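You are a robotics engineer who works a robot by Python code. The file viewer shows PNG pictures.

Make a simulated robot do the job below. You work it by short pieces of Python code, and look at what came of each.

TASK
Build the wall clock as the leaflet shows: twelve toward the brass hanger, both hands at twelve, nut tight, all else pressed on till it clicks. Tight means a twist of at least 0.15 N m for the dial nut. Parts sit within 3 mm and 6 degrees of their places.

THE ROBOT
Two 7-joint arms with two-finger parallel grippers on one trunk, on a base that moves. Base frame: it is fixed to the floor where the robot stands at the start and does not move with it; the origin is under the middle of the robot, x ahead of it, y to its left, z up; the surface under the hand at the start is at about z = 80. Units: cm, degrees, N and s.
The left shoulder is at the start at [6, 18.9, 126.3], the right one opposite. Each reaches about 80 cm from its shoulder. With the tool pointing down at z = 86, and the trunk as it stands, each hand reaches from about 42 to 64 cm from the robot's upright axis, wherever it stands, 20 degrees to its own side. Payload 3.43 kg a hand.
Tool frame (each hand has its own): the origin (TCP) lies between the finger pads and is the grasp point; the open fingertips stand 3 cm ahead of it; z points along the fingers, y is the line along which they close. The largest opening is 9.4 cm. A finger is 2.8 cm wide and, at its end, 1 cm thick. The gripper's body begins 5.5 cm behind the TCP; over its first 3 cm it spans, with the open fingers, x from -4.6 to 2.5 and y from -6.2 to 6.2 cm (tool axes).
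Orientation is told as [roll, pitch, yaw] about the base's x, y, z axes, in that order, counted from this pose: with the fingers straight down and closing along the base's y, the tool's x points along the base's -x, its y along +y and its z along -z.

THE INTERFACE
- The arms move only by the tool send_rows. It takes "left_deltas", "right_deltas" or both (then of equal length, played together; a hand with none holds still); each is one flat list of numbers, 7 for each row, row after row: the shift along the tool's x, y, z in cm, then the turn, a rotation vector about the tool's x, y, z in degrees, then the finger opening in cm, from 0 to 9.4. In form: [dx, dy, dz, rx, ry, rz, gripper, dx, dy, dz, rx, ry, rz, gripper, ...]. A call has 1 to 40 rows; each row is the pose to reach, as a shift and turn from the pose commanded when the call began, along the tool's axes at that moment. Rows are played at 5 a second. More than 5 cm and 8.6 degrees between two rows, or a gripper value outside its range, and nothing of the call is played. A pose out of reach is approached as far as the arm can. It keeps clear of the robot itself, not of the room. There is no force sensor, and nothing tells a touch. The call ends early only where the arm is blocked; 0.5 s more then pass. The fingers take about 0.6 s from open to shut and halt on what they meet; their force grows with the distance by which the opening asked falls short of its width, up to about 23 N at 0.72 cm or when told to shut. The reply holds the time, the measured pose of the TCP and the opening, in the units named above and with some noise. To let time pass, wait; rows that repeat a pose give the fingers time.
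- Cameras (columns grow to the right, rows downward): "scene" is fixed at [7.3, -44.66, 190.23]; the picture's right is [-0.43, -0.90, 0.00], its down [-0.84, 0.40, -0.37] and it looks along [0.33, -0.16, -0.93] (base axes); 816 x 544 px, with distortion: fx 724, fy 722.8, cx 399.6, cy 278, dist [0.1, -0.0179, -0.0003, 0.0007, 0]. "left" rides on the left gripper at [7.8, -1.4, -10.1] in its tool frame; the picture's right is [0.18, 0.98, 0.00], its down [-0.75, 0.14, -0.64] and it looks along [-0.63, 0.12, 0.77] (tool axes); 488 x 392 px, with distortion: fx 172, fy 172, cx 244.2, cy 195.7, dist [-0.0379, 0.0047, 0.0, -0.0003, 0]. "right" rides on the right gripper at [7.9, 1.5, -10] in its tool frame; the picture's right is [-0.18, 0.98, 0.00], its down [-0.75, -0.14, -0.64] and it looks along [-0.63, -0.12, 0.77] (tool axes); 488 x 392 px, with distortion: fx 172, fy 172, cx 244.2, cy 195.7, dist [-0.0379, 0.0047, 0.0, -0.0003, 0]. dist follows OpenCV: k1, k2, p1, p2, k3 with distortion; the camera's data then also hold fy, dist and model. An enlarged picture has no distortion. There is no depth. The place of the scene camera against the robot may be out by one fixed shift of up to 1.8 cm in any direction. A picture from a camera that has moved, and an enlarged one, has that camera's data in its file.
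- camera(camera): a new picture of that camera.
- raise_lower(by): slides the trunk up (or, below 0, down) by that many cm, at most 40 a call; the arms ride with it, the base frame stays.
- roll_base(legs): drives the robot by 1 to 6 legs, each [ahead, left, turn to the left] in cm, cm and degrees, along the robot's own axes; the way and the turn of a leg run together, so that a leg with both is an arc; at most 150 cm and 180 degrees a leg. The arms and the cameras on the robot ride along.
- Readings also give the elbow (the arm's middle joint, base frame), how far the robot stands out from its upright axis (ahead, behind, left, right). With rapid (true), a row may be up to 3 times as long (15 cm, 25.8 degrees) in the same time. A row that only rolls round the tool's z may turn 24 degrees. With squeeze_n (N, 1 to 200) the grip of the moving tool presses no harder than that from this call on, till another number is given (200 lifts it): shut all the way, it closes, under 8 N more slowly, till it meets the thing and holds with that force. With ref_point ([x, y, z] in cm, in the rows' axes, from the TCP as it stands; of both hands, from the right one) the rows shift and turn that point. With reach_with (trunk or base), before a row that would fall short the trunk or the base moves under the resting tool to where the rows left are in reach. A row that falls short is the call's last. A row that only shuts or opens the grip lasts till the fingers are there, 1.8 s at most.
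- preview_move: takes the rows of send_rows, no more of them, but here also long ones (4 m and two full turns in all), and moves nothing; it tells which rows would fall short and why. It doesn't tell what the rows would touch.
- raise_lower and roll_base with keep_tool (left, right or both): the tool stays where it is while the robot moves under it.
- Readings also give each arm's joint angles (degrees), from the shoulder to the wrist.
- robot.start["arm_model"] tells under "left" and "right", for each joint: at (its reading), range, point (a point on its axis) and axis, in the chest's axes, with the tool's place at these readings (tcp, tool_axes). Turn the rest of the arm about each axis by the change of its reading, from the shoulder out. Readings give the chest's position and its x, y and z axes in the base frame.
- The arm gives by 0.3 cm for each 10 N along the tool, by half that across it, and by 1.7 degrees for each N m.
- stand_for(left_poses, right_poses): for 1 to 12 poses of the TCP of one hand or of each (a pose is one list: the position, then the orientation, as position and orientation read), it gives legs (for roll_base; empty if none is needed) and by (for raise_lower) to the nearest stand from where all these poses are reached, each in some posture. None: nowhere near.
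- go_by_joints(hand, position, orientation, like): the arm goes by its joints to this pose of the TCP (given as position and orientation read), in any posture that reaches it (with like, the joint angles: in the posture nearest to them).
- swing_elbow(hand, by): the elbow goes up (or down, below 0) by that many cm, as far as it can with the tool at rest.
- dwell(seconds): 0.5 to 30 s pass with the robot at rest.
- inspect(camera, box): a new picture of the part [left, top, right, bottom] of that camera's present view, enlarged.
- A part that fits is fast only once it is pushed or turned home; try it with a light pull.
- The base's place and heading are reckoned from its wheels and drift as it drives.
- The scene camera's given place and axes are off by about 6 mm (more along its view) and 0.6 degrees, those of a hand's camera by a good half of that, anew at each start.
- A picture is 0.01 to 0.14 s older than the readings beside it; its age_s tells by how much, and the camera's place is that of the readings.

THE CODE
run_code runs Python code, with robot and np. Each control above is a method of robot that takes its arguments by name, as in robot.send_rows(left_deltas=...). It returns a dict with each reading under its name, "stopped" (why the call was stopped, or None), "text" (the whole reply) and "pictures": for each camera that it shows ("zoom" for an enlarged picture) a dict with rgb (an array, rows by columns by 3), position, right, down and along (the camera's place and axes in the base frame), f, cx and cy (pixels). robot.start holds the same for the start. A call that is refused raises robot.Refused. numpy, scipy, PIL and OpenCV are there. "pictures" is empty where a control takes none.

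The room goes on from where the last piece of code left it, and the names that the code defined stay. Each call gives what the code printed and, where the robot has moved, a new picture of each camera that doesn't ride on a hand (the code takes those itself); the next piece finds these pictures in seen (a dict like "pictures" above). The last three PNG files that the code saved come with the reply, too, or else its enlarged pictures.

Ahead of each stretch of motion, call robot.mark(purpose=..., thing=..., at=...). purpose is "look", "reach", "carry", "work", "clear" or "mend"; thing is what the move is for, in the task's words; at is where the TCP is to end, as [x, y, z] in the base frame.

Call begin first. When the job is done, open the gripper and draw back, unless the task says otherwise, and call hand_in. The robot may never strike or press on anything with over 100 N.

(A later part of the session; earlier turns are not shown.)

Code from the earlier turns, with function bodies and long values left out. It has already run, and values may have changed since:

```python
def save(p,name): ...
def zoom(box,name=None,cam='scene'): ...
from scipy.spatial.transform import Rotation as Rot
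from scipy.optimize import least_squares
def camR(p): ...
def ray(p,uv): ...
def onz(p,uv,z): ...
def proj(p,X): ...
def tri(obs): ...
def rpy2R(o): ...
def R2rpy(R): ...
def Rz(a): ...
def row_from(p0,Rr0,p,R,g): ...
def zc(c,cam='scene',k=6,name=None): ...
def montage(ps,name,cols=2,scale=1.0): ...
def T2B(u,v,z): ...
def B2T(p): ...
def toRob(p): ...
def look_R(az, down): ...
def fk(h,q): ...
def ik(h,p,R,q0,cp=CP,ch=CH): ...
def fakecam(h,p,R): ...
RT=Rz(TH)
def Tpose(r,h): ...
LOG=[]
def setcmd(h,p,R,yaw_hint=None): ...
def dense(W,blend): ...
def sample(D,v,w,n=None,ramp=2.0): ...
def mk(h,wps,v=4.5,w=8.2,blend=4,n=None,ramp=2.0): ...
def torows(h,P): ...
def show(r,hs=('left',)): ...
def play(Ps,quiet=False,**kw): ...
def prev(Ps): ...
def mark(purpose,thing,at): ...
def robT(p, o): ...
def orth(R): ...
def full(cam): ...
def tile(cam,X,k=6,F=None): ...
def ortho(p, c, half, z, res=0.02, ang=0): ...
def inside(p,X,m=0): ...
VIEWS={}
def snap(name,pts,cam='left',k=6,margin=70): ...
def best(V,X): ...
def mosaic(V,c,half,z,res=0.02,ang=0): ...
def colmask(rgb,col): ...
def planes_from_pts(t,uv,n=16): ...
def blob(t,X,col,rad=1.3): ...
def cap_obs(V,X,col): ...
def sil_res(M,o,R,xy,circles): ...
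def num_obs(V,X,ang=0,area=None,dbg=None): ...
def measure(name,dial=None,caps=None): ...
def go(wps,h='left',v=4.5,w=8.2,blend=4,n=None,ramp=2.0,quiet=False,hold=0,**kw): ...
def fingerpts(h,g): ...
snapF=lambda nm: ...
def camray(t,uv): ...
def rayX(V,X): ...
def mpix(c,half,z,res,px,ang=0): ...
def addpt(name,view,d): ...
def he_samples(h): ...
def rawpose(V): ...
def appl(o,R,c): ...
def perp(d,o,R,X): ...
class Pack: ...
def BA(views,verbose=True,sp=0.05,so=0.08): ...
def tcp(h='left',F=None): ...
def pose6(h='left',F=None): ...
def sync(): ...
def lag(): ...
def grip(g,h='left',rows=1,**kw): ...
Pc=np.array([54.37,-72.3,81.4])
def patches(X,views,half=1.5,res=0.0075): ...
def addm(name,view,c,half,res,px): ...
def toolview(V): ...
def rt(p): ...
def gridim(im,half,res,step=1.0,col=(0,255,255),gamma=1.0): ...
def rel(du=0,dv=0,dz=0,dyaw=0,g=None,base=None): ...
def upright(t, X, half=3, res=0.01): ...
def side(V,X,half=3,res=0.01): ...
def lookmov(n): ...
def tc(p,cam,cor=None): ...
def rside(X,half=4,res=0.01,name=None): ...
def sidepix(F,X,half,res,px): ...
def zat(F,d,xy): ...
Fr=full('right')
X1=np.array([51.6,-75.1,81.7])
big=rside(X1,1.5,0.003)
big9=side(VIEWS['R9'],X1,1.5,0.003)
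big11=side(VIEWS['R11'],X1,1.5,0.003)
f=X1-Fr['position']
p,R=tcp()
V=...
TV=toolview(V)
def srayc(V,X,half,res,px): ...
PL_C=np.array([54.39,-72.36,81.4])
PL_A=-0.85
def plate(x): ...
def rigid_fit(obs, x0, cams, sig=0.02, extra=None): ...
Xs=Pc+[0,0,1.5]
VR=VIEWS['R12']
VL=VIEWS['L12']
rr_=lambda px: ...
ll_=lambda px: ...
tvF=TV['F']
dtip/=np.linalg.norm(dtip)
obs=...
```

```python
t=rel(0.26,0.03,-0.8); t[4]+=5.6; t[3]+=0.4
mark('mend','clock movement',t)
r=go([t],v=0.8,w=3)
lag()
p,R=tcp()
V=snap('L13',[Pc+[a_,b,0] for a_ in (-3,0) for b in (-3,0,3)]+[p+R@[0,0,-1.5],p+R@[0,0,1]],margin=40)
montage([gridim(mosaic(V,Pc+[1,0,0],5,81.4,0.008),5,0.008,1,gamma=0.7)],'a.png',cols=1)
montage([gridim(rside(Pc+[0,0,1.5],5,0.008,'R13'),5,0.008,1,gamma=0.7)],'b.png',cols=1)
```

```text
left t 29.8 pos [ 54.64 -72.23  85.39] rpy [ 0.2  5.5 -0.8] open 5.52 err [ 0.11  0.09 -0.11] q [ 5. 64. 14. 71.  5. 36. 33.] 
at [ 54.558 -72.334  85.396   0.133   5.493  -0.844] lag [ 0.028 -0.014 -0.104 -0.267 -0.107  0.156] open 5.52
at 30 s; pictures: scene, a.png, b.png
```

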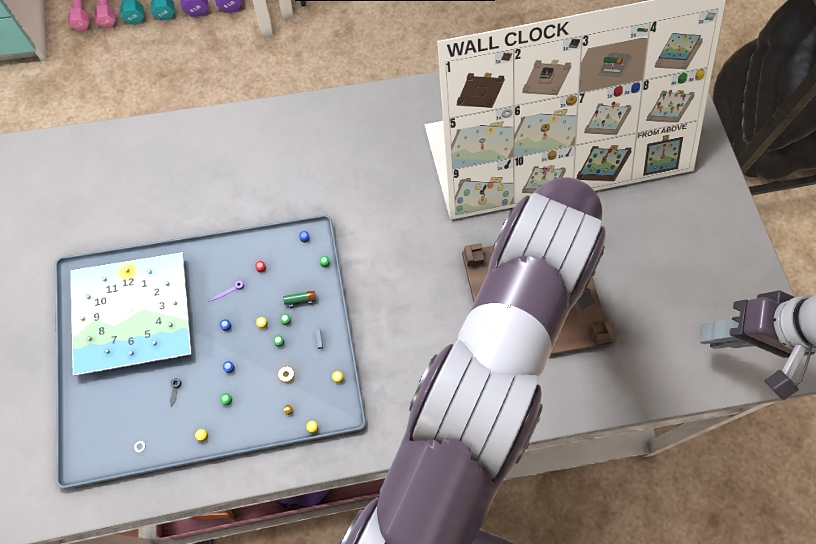

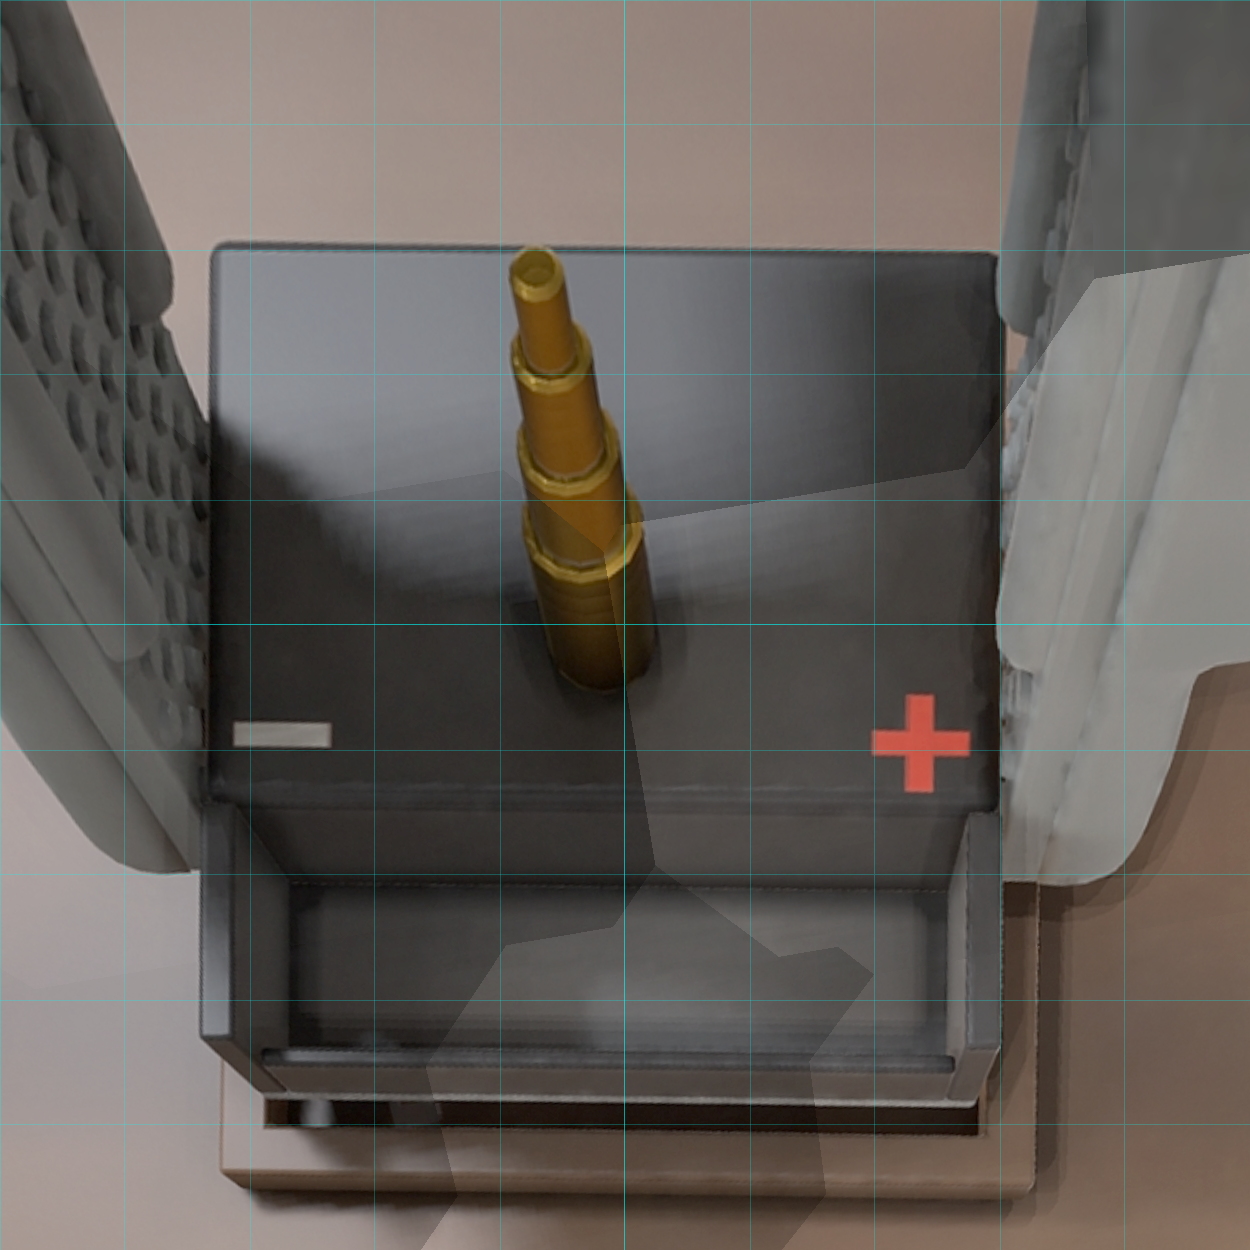

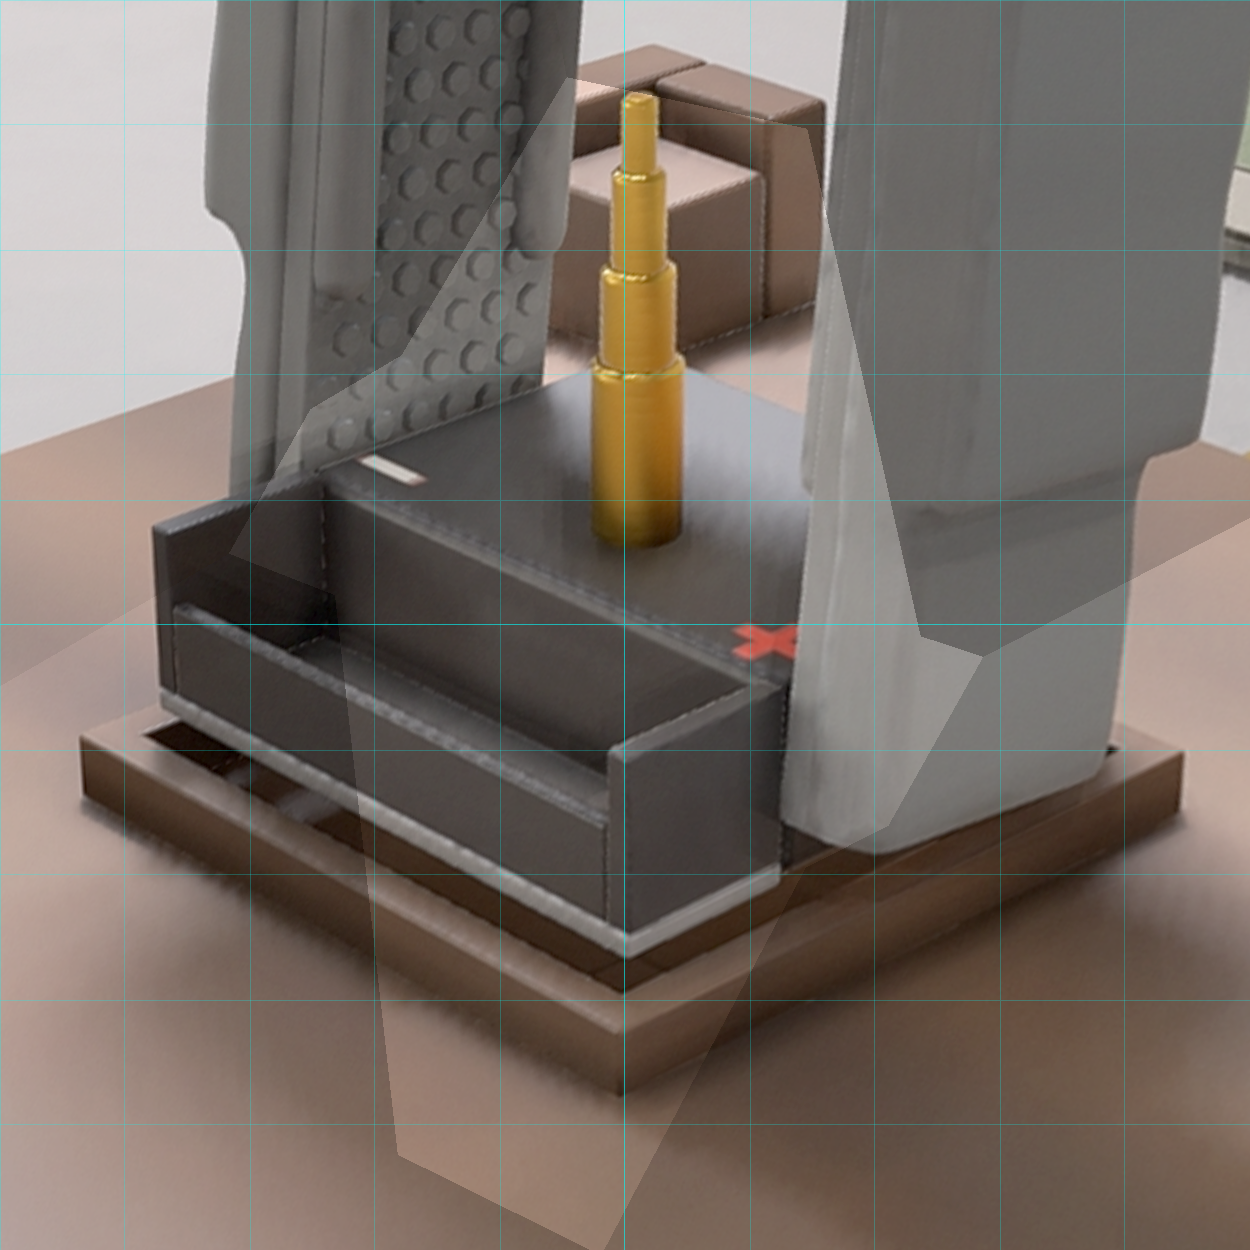

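```python
VR=VIEWS['R13']; VL=VIEWS['L13']
rr_=lambda px:srayc(VR,Xs,5,0.008,px); ll_=lambda px:rayX(VL,mpix(Pc+[1,0,0],5,81.4,0.008,px))
obs=[('R13',rr_((143,736)),plate([-2.9,2.9,0]),0),('R13',rr_((622,995)),plate([-2.9,-2.9,0]),0),('R13',rr_((1124,748)),plate([2.9,-2.9,0]),0),
('R13',rr_((80,738)),plate([-3.27,3.27,0]),0),('R13',rr_((620,1031)),plate([-3.27,-3.27,0]),0),('R13',rr_((1185,753)),plate([3.27,-3.27,0]),0),
('R13',rr_((655,137)),plate([8.55,8.55,1.0]),0),
('L13',ll_((263,1128)),plate([-2.9,2.9,0]),0),('L13',ll_((986,1137)),plate([-2.9,-2.9,0]),0),('L13',ll_((219,1170)),plate([-3.27,3.27,0]),0),
('R13',rr_((160,706)),[-2.78,2.78,-1.6],1),('R13',rr_((629,959)),[-2.78,-2.78,-1.6],1),('R13',rr_((772,642)),[-.72,-2.215,0],1),('R13',rr_((392,471)),[-.72,2.215,0],1),
('R13',rr_((636.5,525)),[0,0,0],1),('R13',rr_((640,101)),[0,0,3.6],1),
('L13',ll_((920.5,743)),[-.72,-2.215,0],1),('L13',ll_((282,734.5)),[-.72,2.215,0],1),('L13',ll_((537,270)),[0,0,3.6],1),('L13',ll_((267,1099)),[-2.78,2.78,-1.6],1),('L13',ll_((980,1108)),[-2.78,-2.78,-1.6],1),
('L13',ll_((211,241)),[2.75,2.75,0],1),('L13',ll_((1000,253)),[2.75,-2.75,0],1)]
x=rigid_fit(obs,[54.3,-72.3,83.1,0,0,-1],{'L13':(0.08,0.1),'R13':(0.5,0.7)})
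print(x[:3]+Rot.from_euler('xyz',x[3:6],degrees=True).as_matrix()@[0,0,-1.6]-PL_C)
```

```text
pose [ 54.435 -72.344  83.342   0.077   0.205  -0.387] +- [0.02 0.02 0.02 0.22 0.29 0.19]
  L13 [-0.044  0.118  0.085 -0.083 -0.016  0.016]
  R13 [-0.715  0.41  -0.163  0.201  0.307 -0.632]
  res [[0.01, -0.01], [-0.03, -0.01], [-0.01, 0.02], [0.02, 0.0], [-0.04, -0.01], [0.02, 0.05], [-0.01, -0.01], [0.0, 0.02], [-0.01, 0.0], [0.03, -0.0], [0.05, 0.04], [0.1, 0.05], [-0.0, -0.01], [0.0, -0.03], [-0.02, -0.01], [-0.03, -0.02], [-0.01, -0.02], [-0.01, -0.04], [-0.0, -0.01], [0.01, 0.01], [0.02, 0.05], [-0.01, -0.01], [-0.02, 0.02]]
[0.04  0.018 0.342]
at 30 s; pictures: none, as the robot has not moved
```

```python
b=rel(-0.06,-0.01,0,-0.3)[:6]
mark('work','clock movement',rel(dz=-1.35,base=b))
r=go([rel(dz=-0.15,base=b),rel(dz=-1.35,base=b)],v=0.4,blend=0.05)
lag()
A=rside(Pc+[0,0,1.5],5,0.0125)
montage([gridim(A,5,0.0125,1,gamma=0.7)],'b.png',cols=1)
```

```text
left t 31.2 pos [ 54.65 -72.25  84.9 ] rpy [ 1.   5.6 -1.1] open 5.58 err [0.18 0.08 0.75] q [ 4. 66. 13. 69.  4. 37. 33.] 
at [ 54.635 -72.337  85.067   0.884   5.734  -1.03 ] lag [ 0.165 -0.007  0.917  0.484  0.134  0.27 ] open 5.58
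at 31 s; pictures: scene, b.png
```

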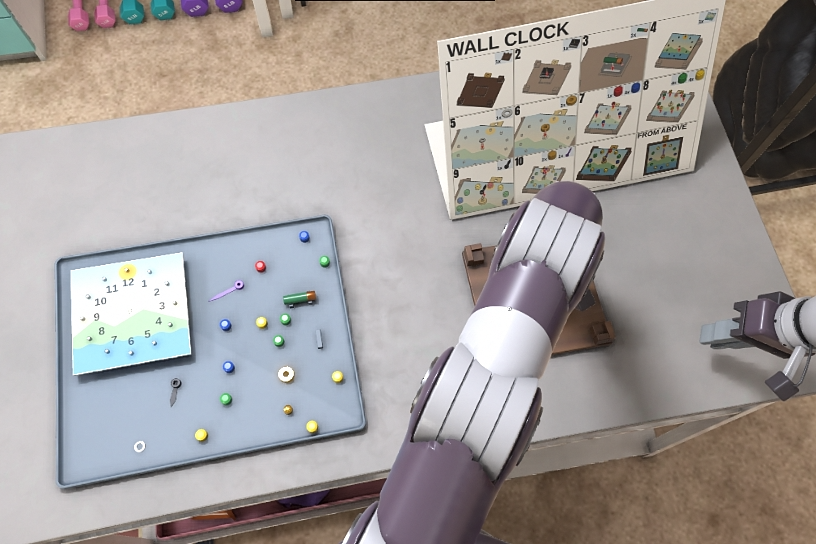

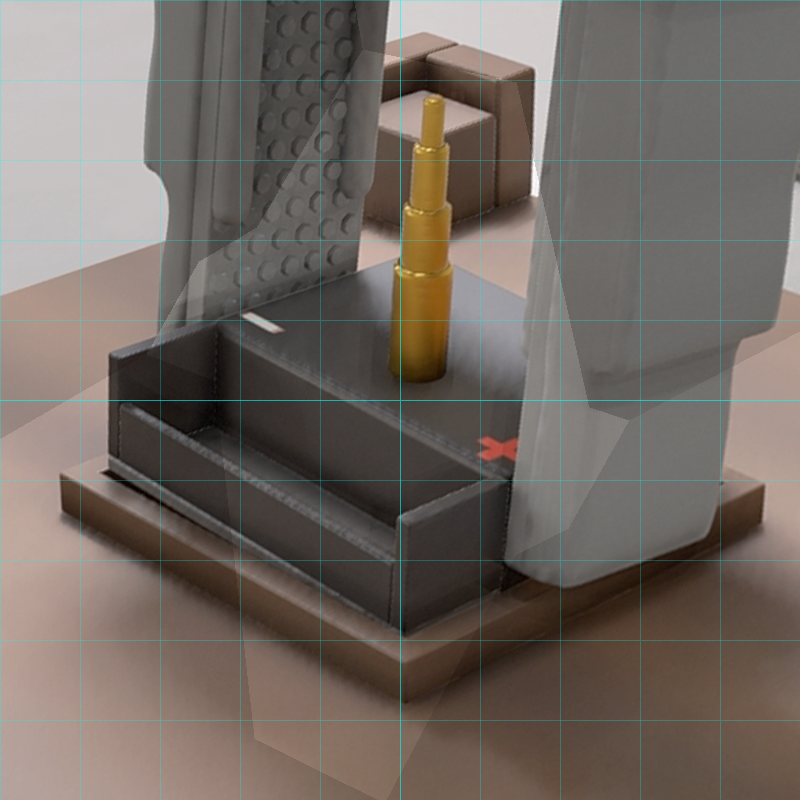

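```python
p,R=tcp()
V=snap('L14',[Pc+[a_,b,0] for a_ in (-3,0) for b in (-3,0,3)]+[p+R@[0,0,-1.5],p+R@[0,0,1]],margin=40)
montage([gridim(mosaic(V,Pc+[1,0,0],5,81.4,0.008),5,0.008,1,gamma=0.6)],'a.png',cols=1)
montage([gridim(rside(Pc+[0,0,1.5],5,0.008,'R14'),5,0.008,1,gamma=0.6)],'b.png',cols=1)
montage([gridim(rside(plate([-2.8,2.8,0.2]),1.5,0.004),1.5,0.004,0.5,gamma=0.6),gridim(mosaic(V,plate([-2.4,2.8,0]),1.5,81.4,0.004),1.5,0.004,0.5,gamma=0.6)],'c.png')
```

```text
at 31 s; pictures: a.png, b.png, c.png
```

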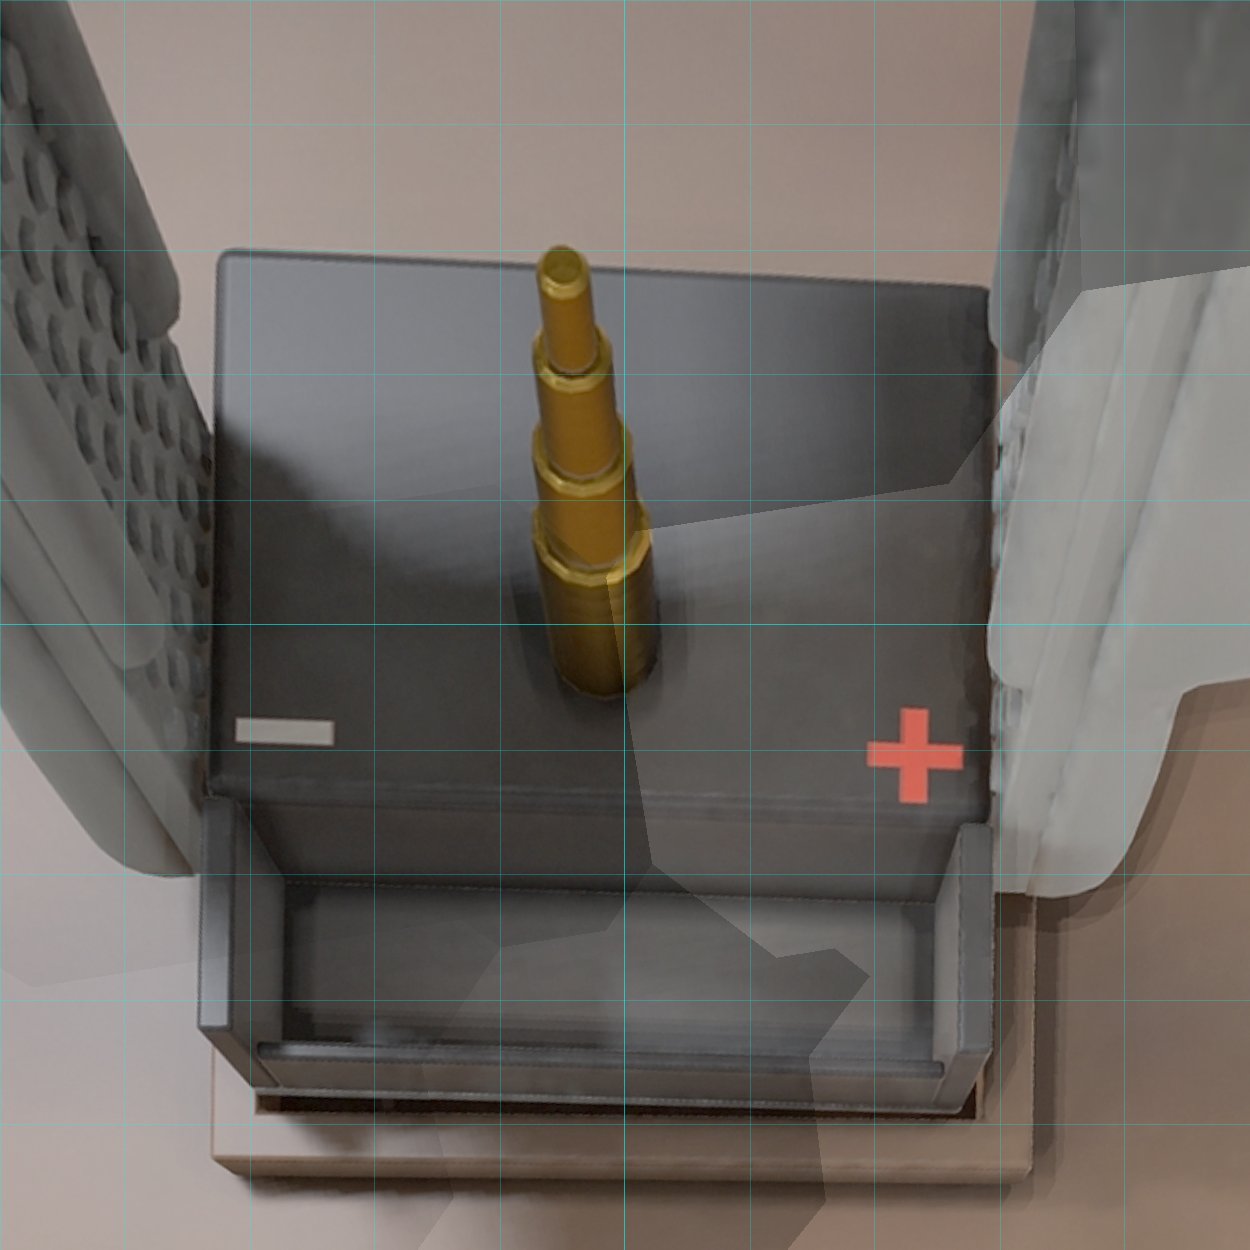

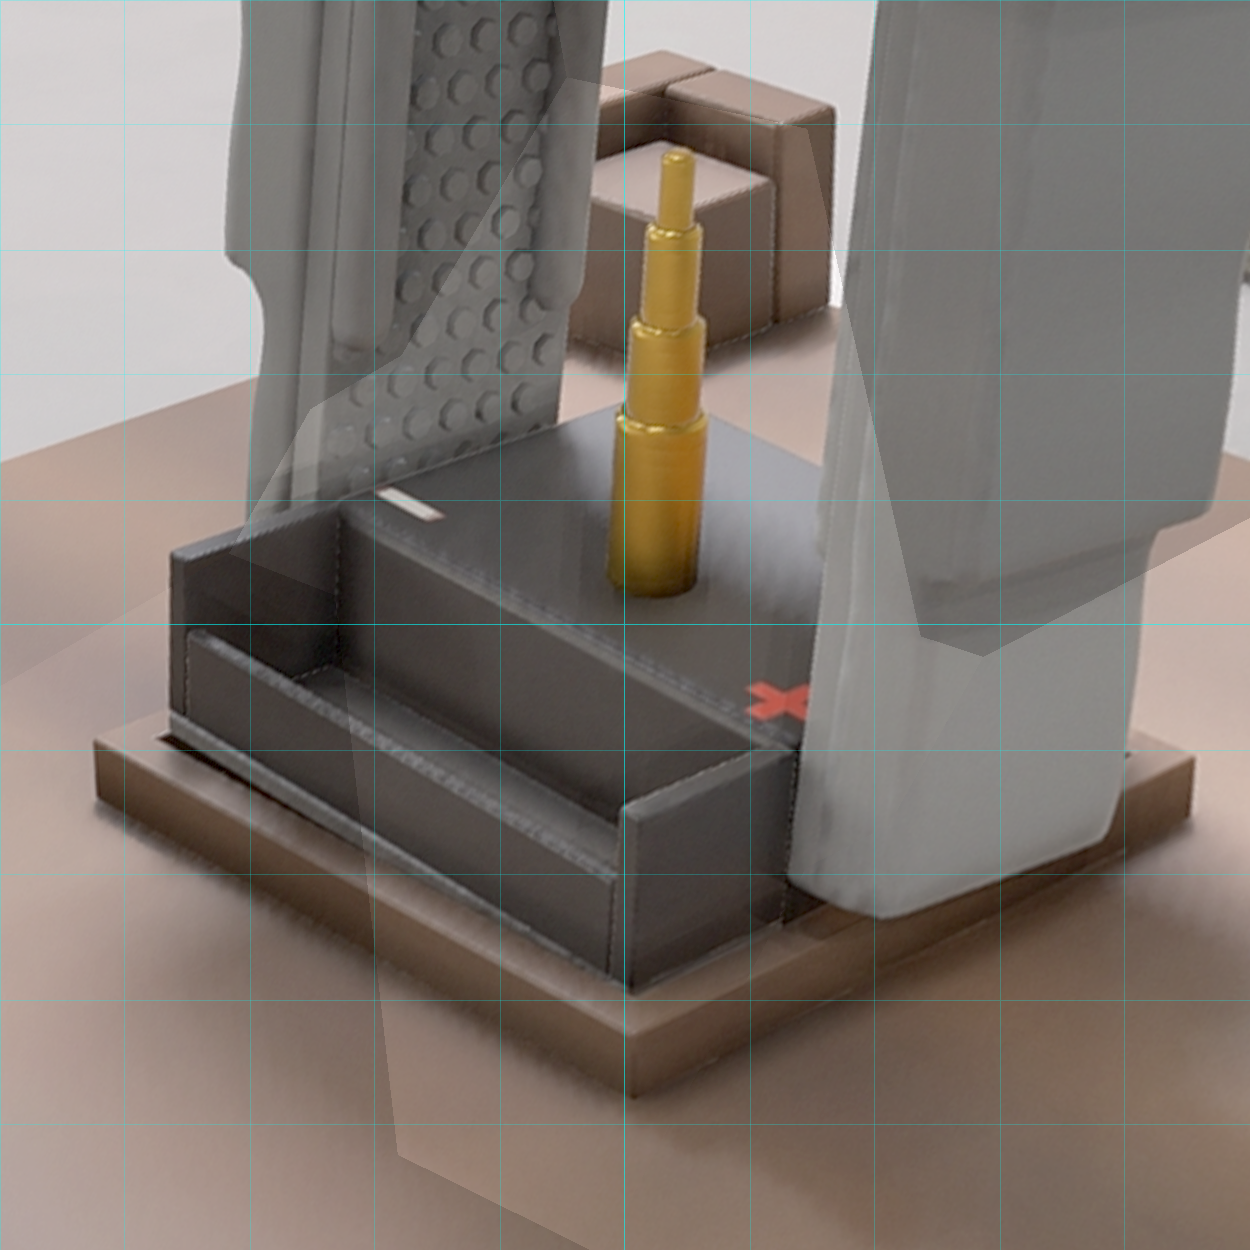

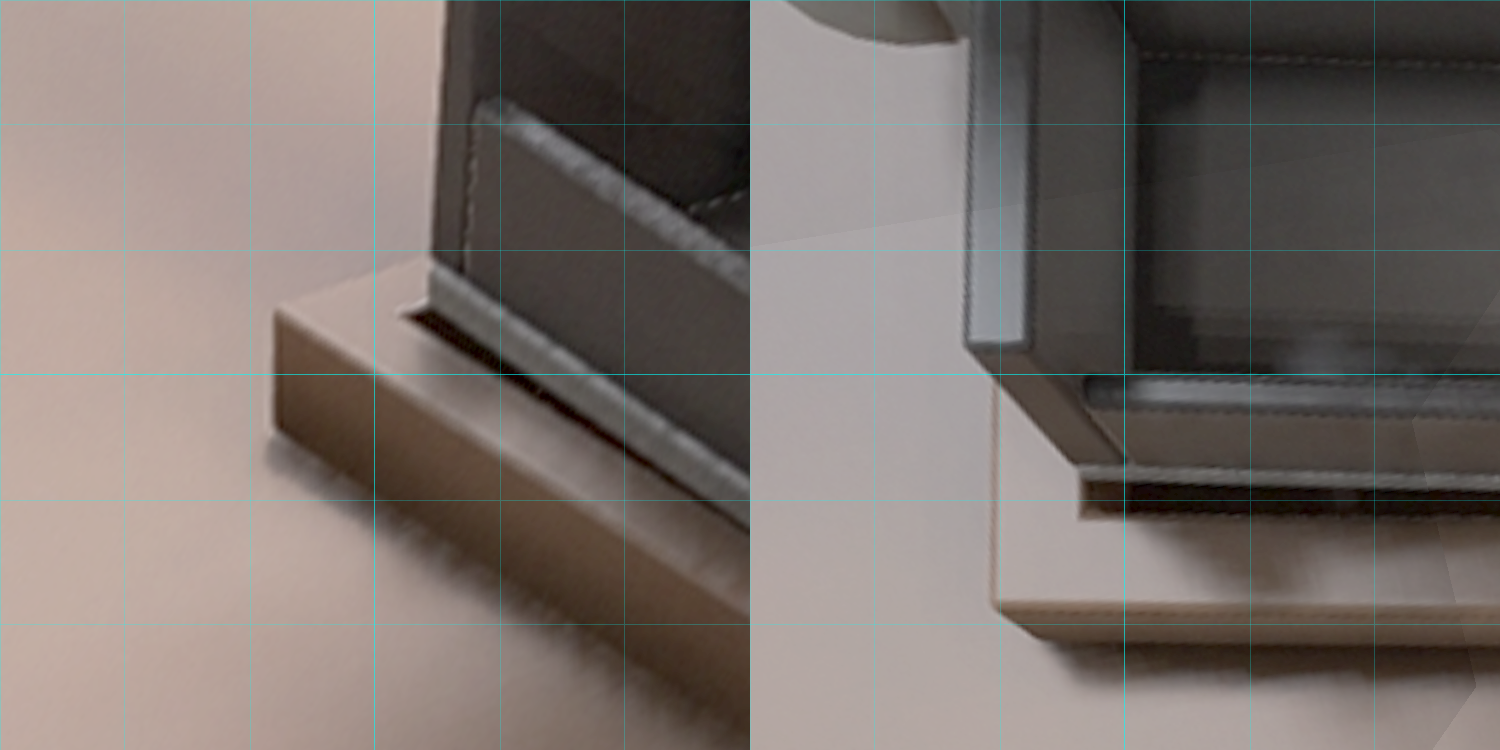

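```python
b=rel(-0.03,-0.13,0.8)[:6]
mark('mend','clock movement',rel(dz=-0.5,base=b))
r=go([rel(0,0,0.75),rel(base=b),rel(dz=-0.55,base=b)],v=0.25,blend=0.03)
lag()
A=rside(Pc+[0,0,1.5],5,0.0125)
montage([gridim(A,5,0.0125,1,gamma=0.7)],'b.png',cols=1)
```

```text
left t 32.9 pos [ 54.54 -72.34  84.89] rpy [ 0.2  5.1 -1. ] open 5.54 err [0.1  0.12 0.49] q [ 4. 65. 14. 70.  5. 36. 33.] 
at [ 54.555 -72.328  84.95    0.058   5.188  -1.133] lag [ 0.115  0.132  0.55  -0.342 -0.412  0.167] open 5.54
at 33 s; pictures: scene, b.png
```

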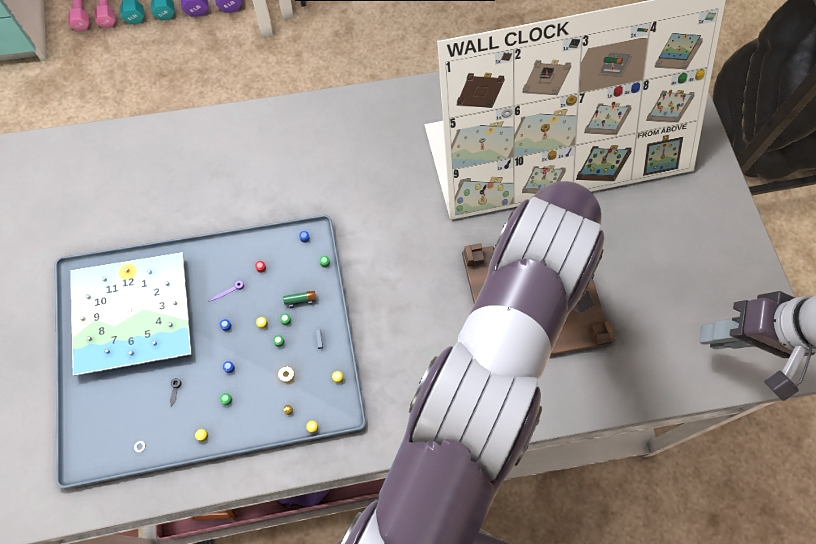

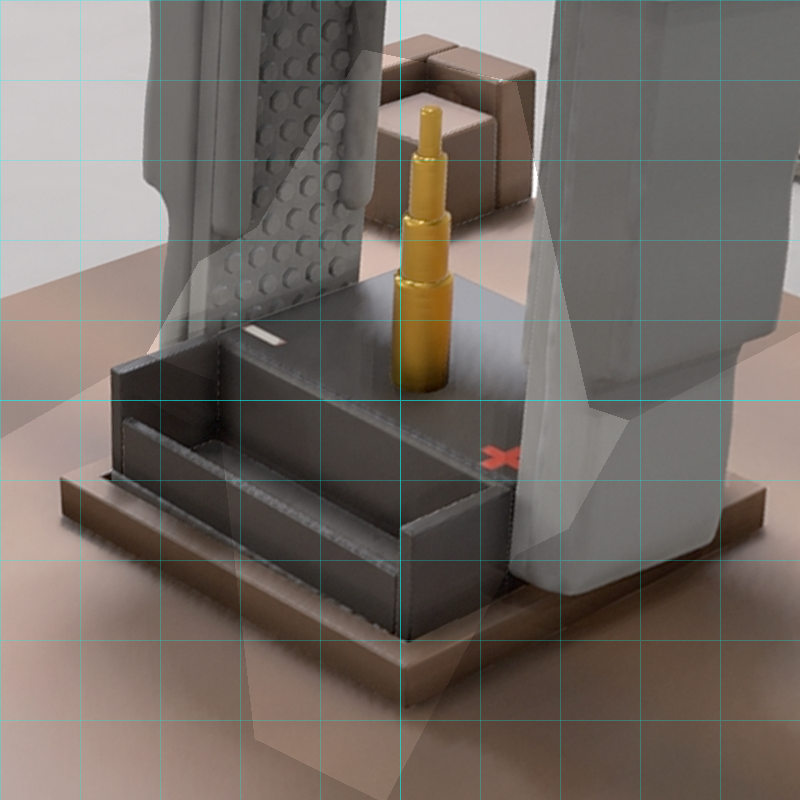

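```python
p,R=tcp()
V=snap('L15',[Pc+[a_,b,0] for a_ in (-3,0) for b in (-3,0,3)]+[p+R@[0,0,-1.5],p+R@[0,0,1]],margin=40)
montage([gridim(mosaic(V,Pc+[1,0,0],5,81.4,0.008),5,0.008,1,gamma=0.6)],'a.png',cols=1)
montage([gridim(rside(Pc+[0,0,1.5],5,0.008,'R15'),5,0.008,1,gamma=0.6)],'b.png',cols=1)
```

```text
at 33 s; pictures: a.png, b.png
```

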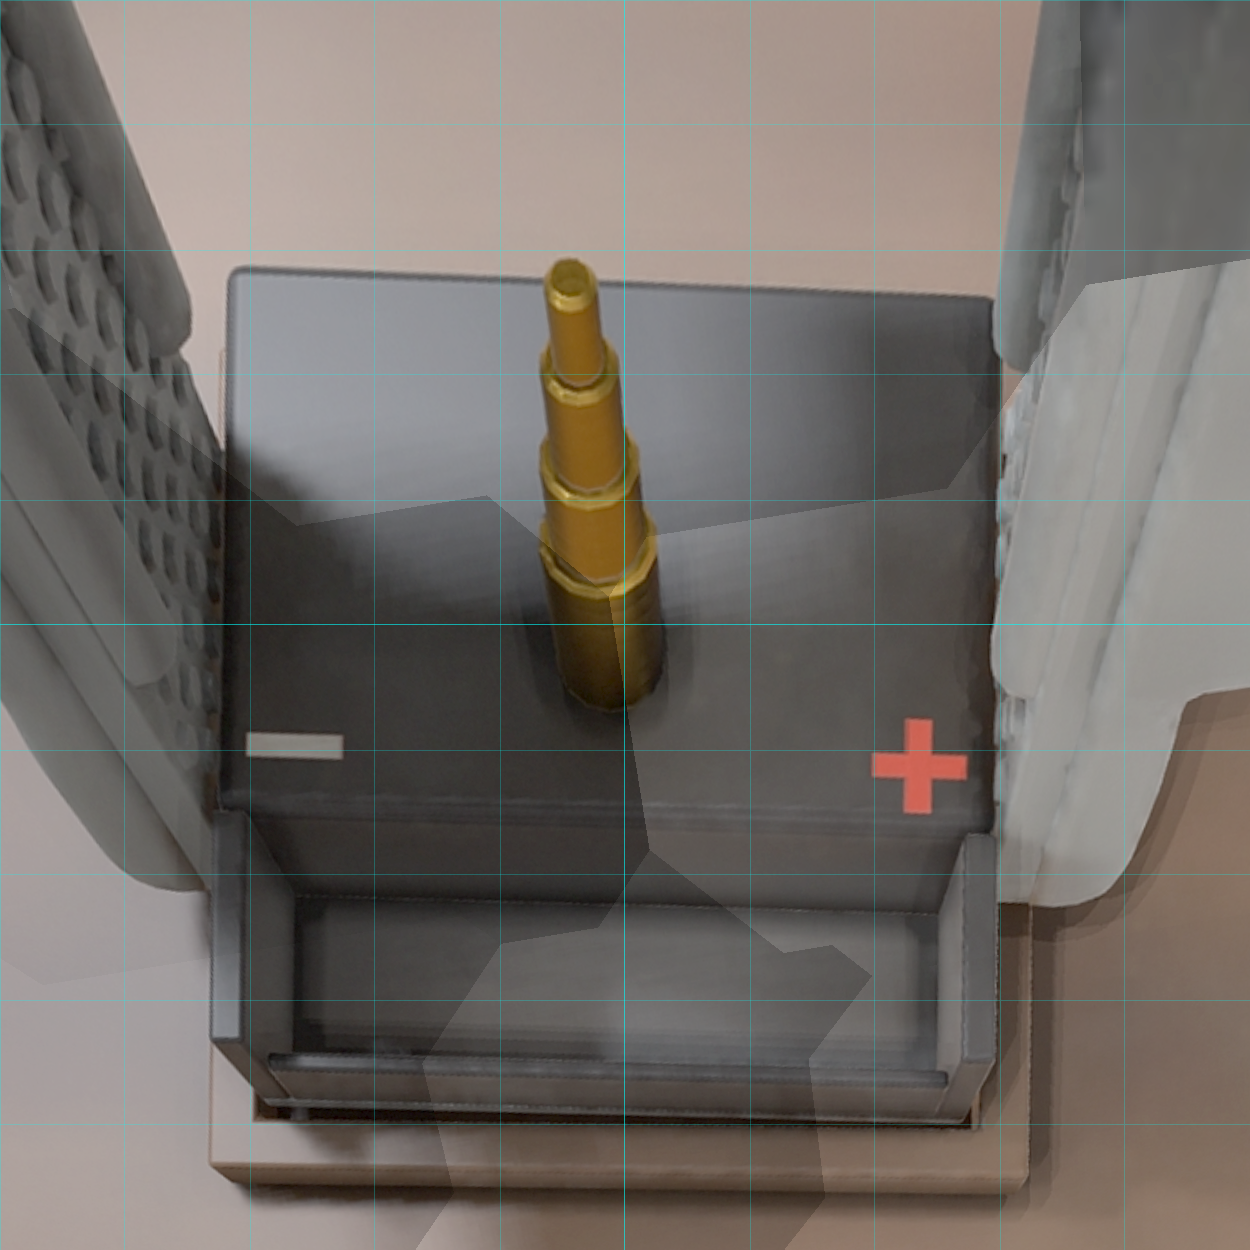

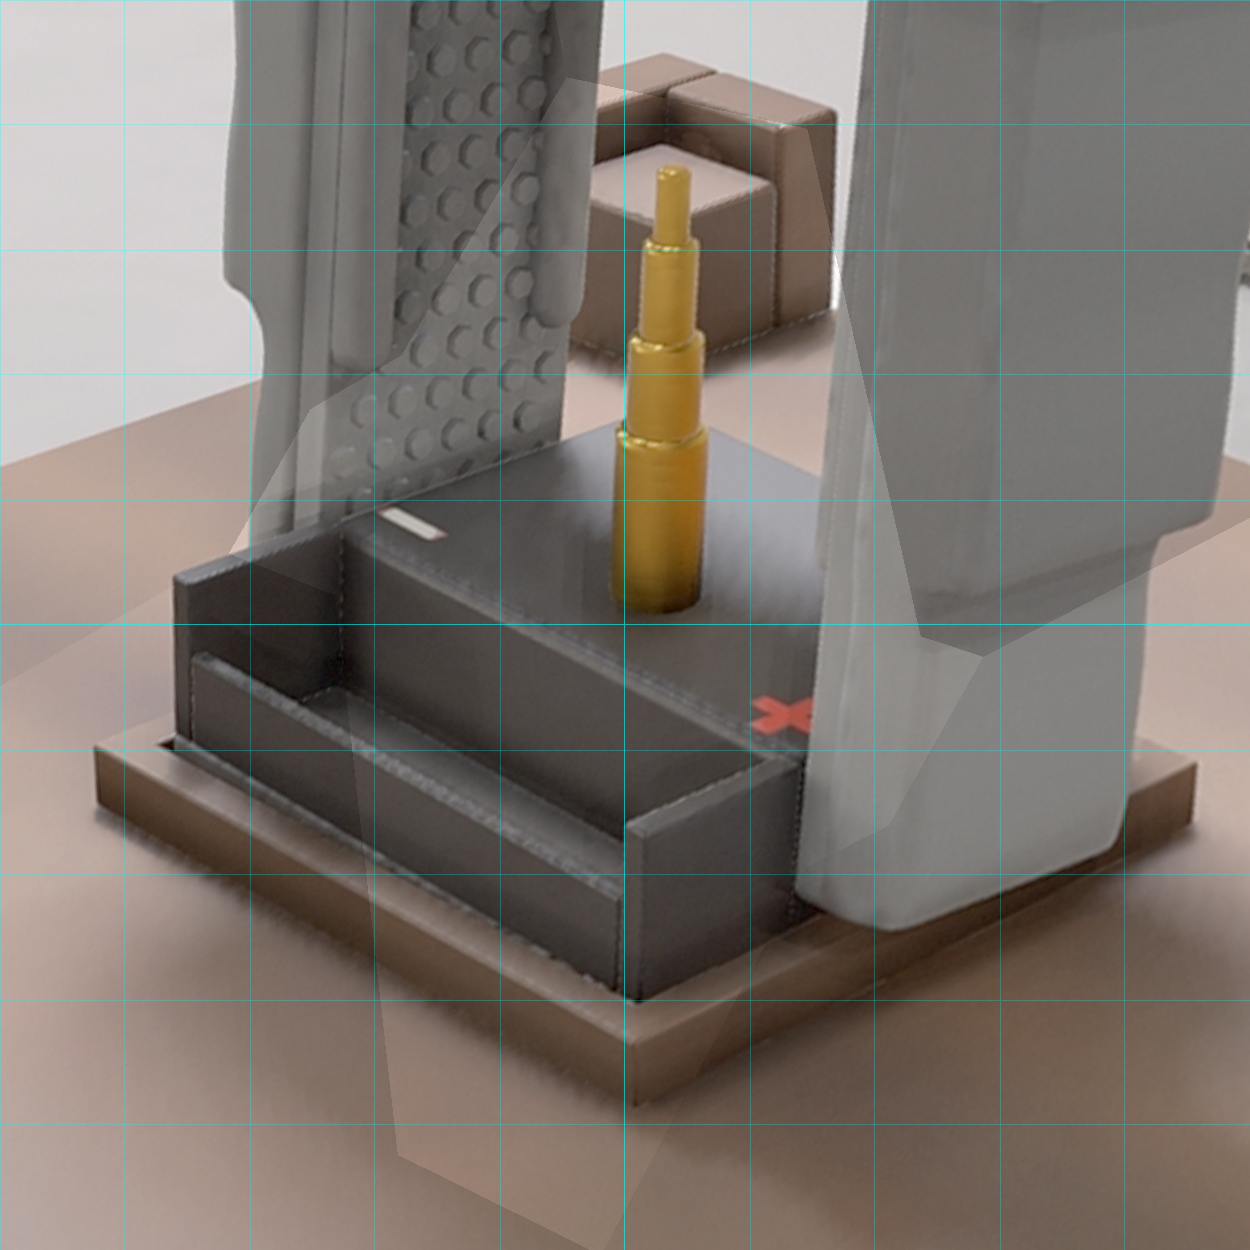

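```python
def movfit(n,R_,L_):
    VR=VIEWS['R'+n]; VL=VIEWS['L'+n]
    rr_=lambda px:srayc(VR,Xs,5,0.008,px); ll_=lambda px:rayX(VL,mpix(Pc+[1,0,0],5,81.4,0.008,px))
    M={'iBL':(plate([-2.88,2.88,0]),0),'iBR':(plate([-2.88,-2.88,0]),0),'oBL':(plate([-3.27,3.27,0]),0),'oBR':(plate([-3.27,-3.27,0]),0),'oTR':(plate([3.27,-3.27,0]),0),'post':(plate([8.55,8.55,1.0]),0),
       'plus':([-.72,-2.215,0],1),'minus':([-.72,2.215,0],1),'base':([0,0,0],1),'tip':([0,0,3.6],1),'fl':([2.75,2.75,0],1),'fr':([2.75,-2.75,0],1),'wl':([-2.78,2.78,0],1),'wr':([-2.78,-2.78,0],1),'bl':([-2.78,2.78,-1.6],1),'br':([-2.78,-2.78,-1.6],1)}
    obs=[('R'+n,rr_(px),*M[k]) for k,px in R_.items()]+[('L'+n,ll_(px),*M[k]) for k,px in L_.items()]
    x=rigid_fit(obs,[54.3,-72.3,83.1,0,0,-1],{'L'+n:(0.08,0.1),'R'+n:(0.5,0.7)})
    R=Rot.from_euler('xyz',x[3:6],degrees=True).as_matrix()
    for nm,c in (('near-left',[-2.8,2.8]),('near-right',[-2.8,-2.8]),('far-left',[2.8,2.8]),('far-right',[2.8,-2.8]),('centre',[0,0])): print(nm,Rz(-PL_A)@(x[:3]+R@np.r_[c,-1.6]-PL_C))
movfit('15',dict(iBL=(158,744),iBR=(636,1004),oBL=(94,747),oBR=(634,1041),oTR=(1197,763),post=(666,144),plus=(786,715),minus=(411,524),base=(656,589),tip=(673,173),wl=(173,577),wr=(642,834)),
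 dict(iBL=(253,1121),iBR=(978,1130),oBL=(208,1164),plus=(919,766),minus=(294.5,746),tip=(570,281),fl=(228,266),wl=(210,1040),wr=(994,1062)))
movfit('14',dict(iBL=(156,738),iBR=(634,996),oBL=(93,741),oBR=(632,1035),oTR=(1196,757),post=(665,141),plus=(781,702),minus=(409,505),base=(652,574),tip=(677,156),wl=(170,552),wr=(638,816),bl=(168,730)),
 dict(iBL=(255,1114),iBR=(982,1121),oBL=(211,1158),plus=(914.5,755.5),minus=(284.5,731.5),tip=(563,268),fl=(218,248),wl=(198,1028),wr=(991,1053),bl=(255,1096)))
```

```text
pose [ 54.432 -72.41   82.892   1.748   0.602  -0.879] +- [0.02 0.02 0.02 0.24 0.32 0.19]
  L15 [-0.092  0.053  0.14  -0.061 -0.039  0.   ]
  R15 [-0.668  0.427 -0.309  0.206  0.31  -0.731]
  res [[-0.01, -0.0], [-0.02, -0.01], [0.03, 0.0], [-0.03, -0.02], [0.02, 0.05], [-0.01, -0.01], [-0.0, 0.0], [0.0, -0.01], [-0.0, -0.02], [-0.02, -0.03], [0.03, 0.03], [0.02, 0.04], [-0.02, 0.02], [-0.0, 0.01], [0.03, -0.01], [-0.0, -0.02], [-0.0, -0.03], [0.01, -0.03], [-0.01, 0.02], [-0.0, 0.01], [-0.0, 0.03]]
near-left [-2.771  2.799  0.008]
near-right [-2.776 -2.798 -0.163]
far-left [ 2.828  2.797 -0.051]
far-right [ 2.824 -2.801 -0.222]
centre [ 0.026 -0.001 -0.107]
pose [ 54.441 -72.369  82.949   2.414   1.294  -0.854] +- [0.02 0.02 0.02 0.23 0.29 0.19]
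  L14 [-0.06  -0.007  0.177 -0.031 -0.05   0.028]
  R14 [-0.737  0.37  -0.199  0.225  0.416 -0.651]
  res [[-0.01, -0.0], [-0.03, -0.01], [0.03, -0.01], [-0.03, -0.01], [0.02, 0.06], [-0.01, -0.0], [-0.0, 0.01], [-0.0, -0.03], [-0.01, -0.02], [-0.02, -0.04], [0.01, 0.01], [0.01, 0.03], [0.05, 0.05], [-0.01, 0.02], [-0.01, -0.0], [0.05, -0.0], [-0.01, -0.02], [0.0, -0.04], [0.01, -0.02], [-0.01, 0.0], [-0.0, 0.01], [-0.01, 0.03], [-0.02, 0.03]]
near-left [-2.781  2.857  0.132]
near-right [-2.787 -2.738 -0.104]
far-left [2.817 2.857 0.005]
far-right [ 2.811 -2.738 -0.231]
centre [ 0.015  0.06  -0.049]
at 33 s; pictures: none, as the robot has not moved
```

```python
mark('work','clock movement',rel(dz=-0.5))
r=go([rel(-0.03,0,-0.5)],v=0.25)
lag()
A=rside(Pc+[0,0,1.5],5,0.0125)
montage([gridim(A,5,0.0125,1,gamma=0.7)],'b.png',cols=1)
```

```text
left t 34.0 pos [ 54.53 -72.35  84.88] rpy [ 0.   4.9 -1.1] open 5.54 err [0.12 0.11 0.98] q [ 4. 66. 14. 69.  5. 36. 33.] 
at [ 54.657 -72.232  84.976   0.002   4.876  -1.122] lag [ 0.247  0.228  1.076 -0.398 -0.724  0.178] open 5.54
at 34 s; pictures: scene, b.png
```

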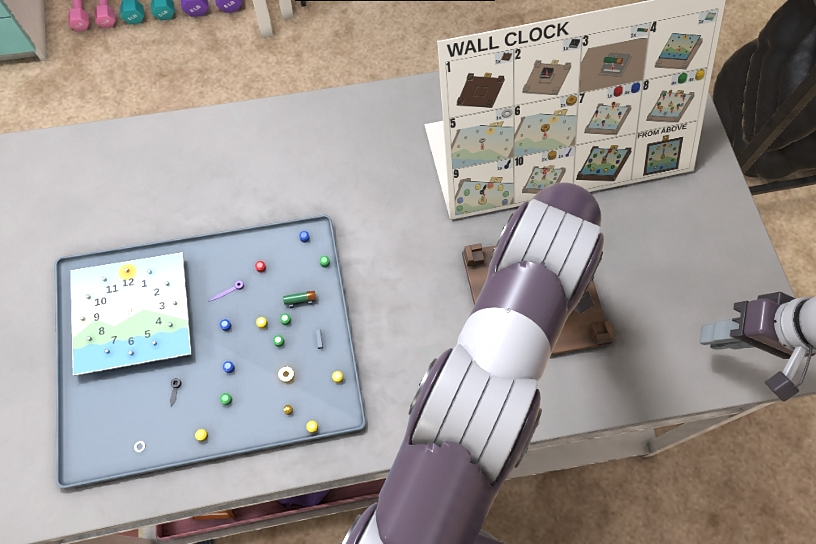

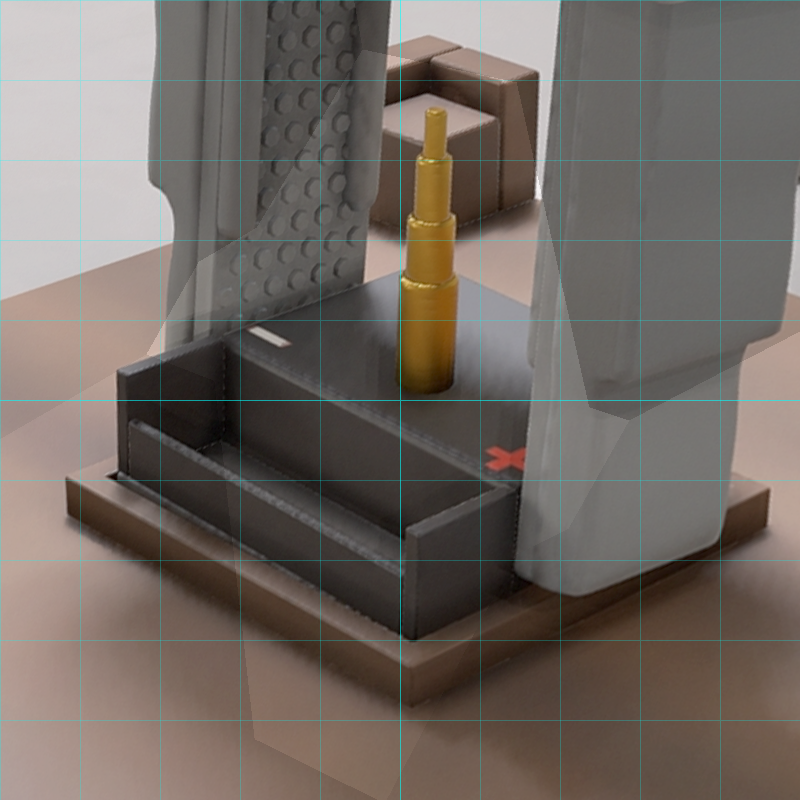

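```python
for c,r in LOG[1:]:
    a,b,_=fk('left',r['left_joint angles']); ch=np.array(r['chest axes']).T
    pf=RT.T@(ch@a+np.array(r['chest position'])); pm=RT.T@np.array(r['left_position'])
    print(r['time'],'cmd',c['left'][:3].round(2),'meas',pm.round(2),'fk',pf.round(2),'chest',r['chest position'],np.round(r['chest axes'][2],4),r['left_joint angles'], r['right_position'])
print(LOG[-1][1]['text'])
```

```text
15.2 cmd [48.5 -8.3 91.5] meas [48.09 -8.36 91.55] fk [49.09 -8.04 91.23] chest [-11.94, -51.55, 120.37] [ 0.002 -0.     1.   ] [92.3, 52.0, 13.3, 83.4, 0.1, 30.9, -139.9] [14.74, -102.02, 88.78]
16.8 cmd [ 48.15 -10.05  84.15] meas [ 48.14 -10.11  84.14] fk [ 48.9  -10.05  83.63] chest [-11.92, -51.55, 120.37] [ 0.002 -0.     1.   ] [90.6, 60.8, 16.5, 79.5, -0.7, 23.2, -142.5] [14.76, -102.02, 88.77]
17.8 cmd [ 48.15 -10.05  84.15] meas [ 48.13 -10.1   84.12] fk [48.89 -9.96 83.66] chest [-11.92, -51.55, 120.37] [ 0.002 -0.     1.   ] [90.8, 60.7, 16.6, 79.5, -0.1, 23.0, -143.2] [14.76, -102.02, 88.77]
21.8 cmd [ 54.8 -73.2  89.5] meas [ 54.7  -73.43  89.52] fk [ 55.4  -73.22  89.05] chest [-11.94, -51.86, 120.23] [ 0.002 -0.002  1.   ] [2.3, 56.2, 14.3, 77.1, 0.1, 32.5, 39.0] [14.69, -102.05, 88.72]
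23.0 cmd [ 54.45 -72.35  85.5 ] meas [ 54.55 -72.14  85.43] fk [ 55.27 -72.18  84.84] chest [-11.97, -51.82, 120.23] [ 0.002 -0.002  1.   ] [3.2, 60.8, 16.2, 75.1, 0.0, 27.4, 38.5] [14.68, -102.03, 88.75]
24.1 cmd [ 54.3  -72.35  84.55] meas [ 54.36 -72.36  84.91] fk [ 55.02 -72.13  84.51] chest [-12.15, -51.6, 120.32] [ 0.001 -0.001  1.   ] [2.9, 61.5, 16.3, 74.7, -0.8, 26.8, 39.5] [14.64, -102.01, 88.76]
25.1 cmd [ 54.3  -72.35  84.25] meas [ 54.38 -72.38  84.89] fk [ 55.2  -72.24  84.61] chest [-12.17, -51.66, 120.41] [-0.    -0.001  1.   ] [3.1, 61.9, 16.1, 74.1, -0.2, 27.4, 38.8] [14.61, -102.07, 88.8]
26.5 cmd [ 54.3  -72.35  85.2 ] meas [ 54.44 -72.36  85.06] fk [ 55.05 -72.11  84.54] chest [-11.95, -51.8, 120.27] [ 0.002 -0.002  1.   ] [3.1, 61.0, 16.5, 75.1, 0.2, 27.0, 38.5] [14.77, -102.13, 88.7]
27.4 cmd [ 54.3  -72.35  85.4 ] meas [ 54.36 -72.31  85.19] fk [ 55.12 -72.17  84.82] chest [-11.95, -51.79, 120.28] [ 0.002 -0.002  1.   ] [3.1, 60.6, 16.5, 75.3, 0.2, 27.0, 38.5] [14.76, -102.12, 88.69]
28.5 cmd [ 54.27 -72.35  86.3 ] meas [ 54.4  -72.35  86.24] fk [ 55.01 -72.05  85.66] chest [-11.96, -51.79, 120.28] [ 0.002 -0.002  1.   ] [3.1, 59.2, 16.5, 76.3, 0.1, 27.7, 38.5] [14.76, -102.13, 88.68]
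29.8 cmd [ 54.53 -72.32  85.5 ] meas [ 54.64 -72.23  85.39] fk [ 55.33 -72.17  84.95] chest [-11.95, -51.8, 120.28] [ 0.002 -0.002  1.   ] [4.6, 64.0, 13.8, 70.8, 5.3, 35.8, 32.6] [14.76, -102.13, 88.68]
31.2 cmd [ 54.47 -72.33  84.15] meas [ 54.65 -72.25  84.9 ] fk [ 55.33 -72.27  84.55] chest [-12.17, -51.66, 120.34] [-0.    -0.001  1.   ] [4.4, 66.0, 13.1, 68.7, 4.4, 37.4, 33.2] [14.61, -102.03, 88.76]
32.9 cmd [ 54.44 -72.46  84.4 ] meas [ 54.54 -72.34  84.89] fk [ 55.28 -72.27  84.46] chest [-12.13, -51.67, 120.35] [ 0.001 -0.     1.   ] [4.5, 65.2, 13.8, 69.7, 5.2, 35.5, 32.6] [14.68, -101.93, 88.77]
34.0 cmd [ 54.41 -72.46  83.9 ] meas [ 54.53 -72.35  84.88] fk [ 55.32 -72.16  84.54] chest [-12.2, -51.43, 120.41] [-0.001  0.001  1.   ] [4.5, 65.5, 13.7, 69.3, 5.1, 35.6, 32.6] [14.68, -101.87, 88.79]
time: 34.0
left_position: [33.95, -84.0, 84.88]
left_orientation: [0.0, 4.9, -16.1]
left_opening: 5.54
left_joint angles: [4.5, 65.5, 13.7, 69.3, 5.1, 35.6, 32.6]
left_elbow: [25.61, -70.8, 126.54]
right_position: [14.68, -101.87, 88.79]
right_orientation: [25.0, -4.1, -41.5]
right_opening: 0.99
right_joint angles: [-6.3, 69.2, 15.4, 50.6, 33.5, 50.6, -33.6]
right_elbow: [-5.64, -90.98, 124.12]
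left joints allow a turn about the tool's z of: [200.0, -140.0]
trunk travel left (down, up): [-77.5, 21.5]
robot x, y, heading: [-12.26, -51.44, -57.4]
stands out: [63.1, 26.0, 27.3, 26.2]
chest position: [-12.2, -51.43, 120.41]
chest axes: [[0.5375, -0.8432, 0.0009], [0.8432, 0.5375, 0.0005], [-0.001, 0.0005, 1.0]]
at 34 s; pictures: none, as the robot has not moved
```

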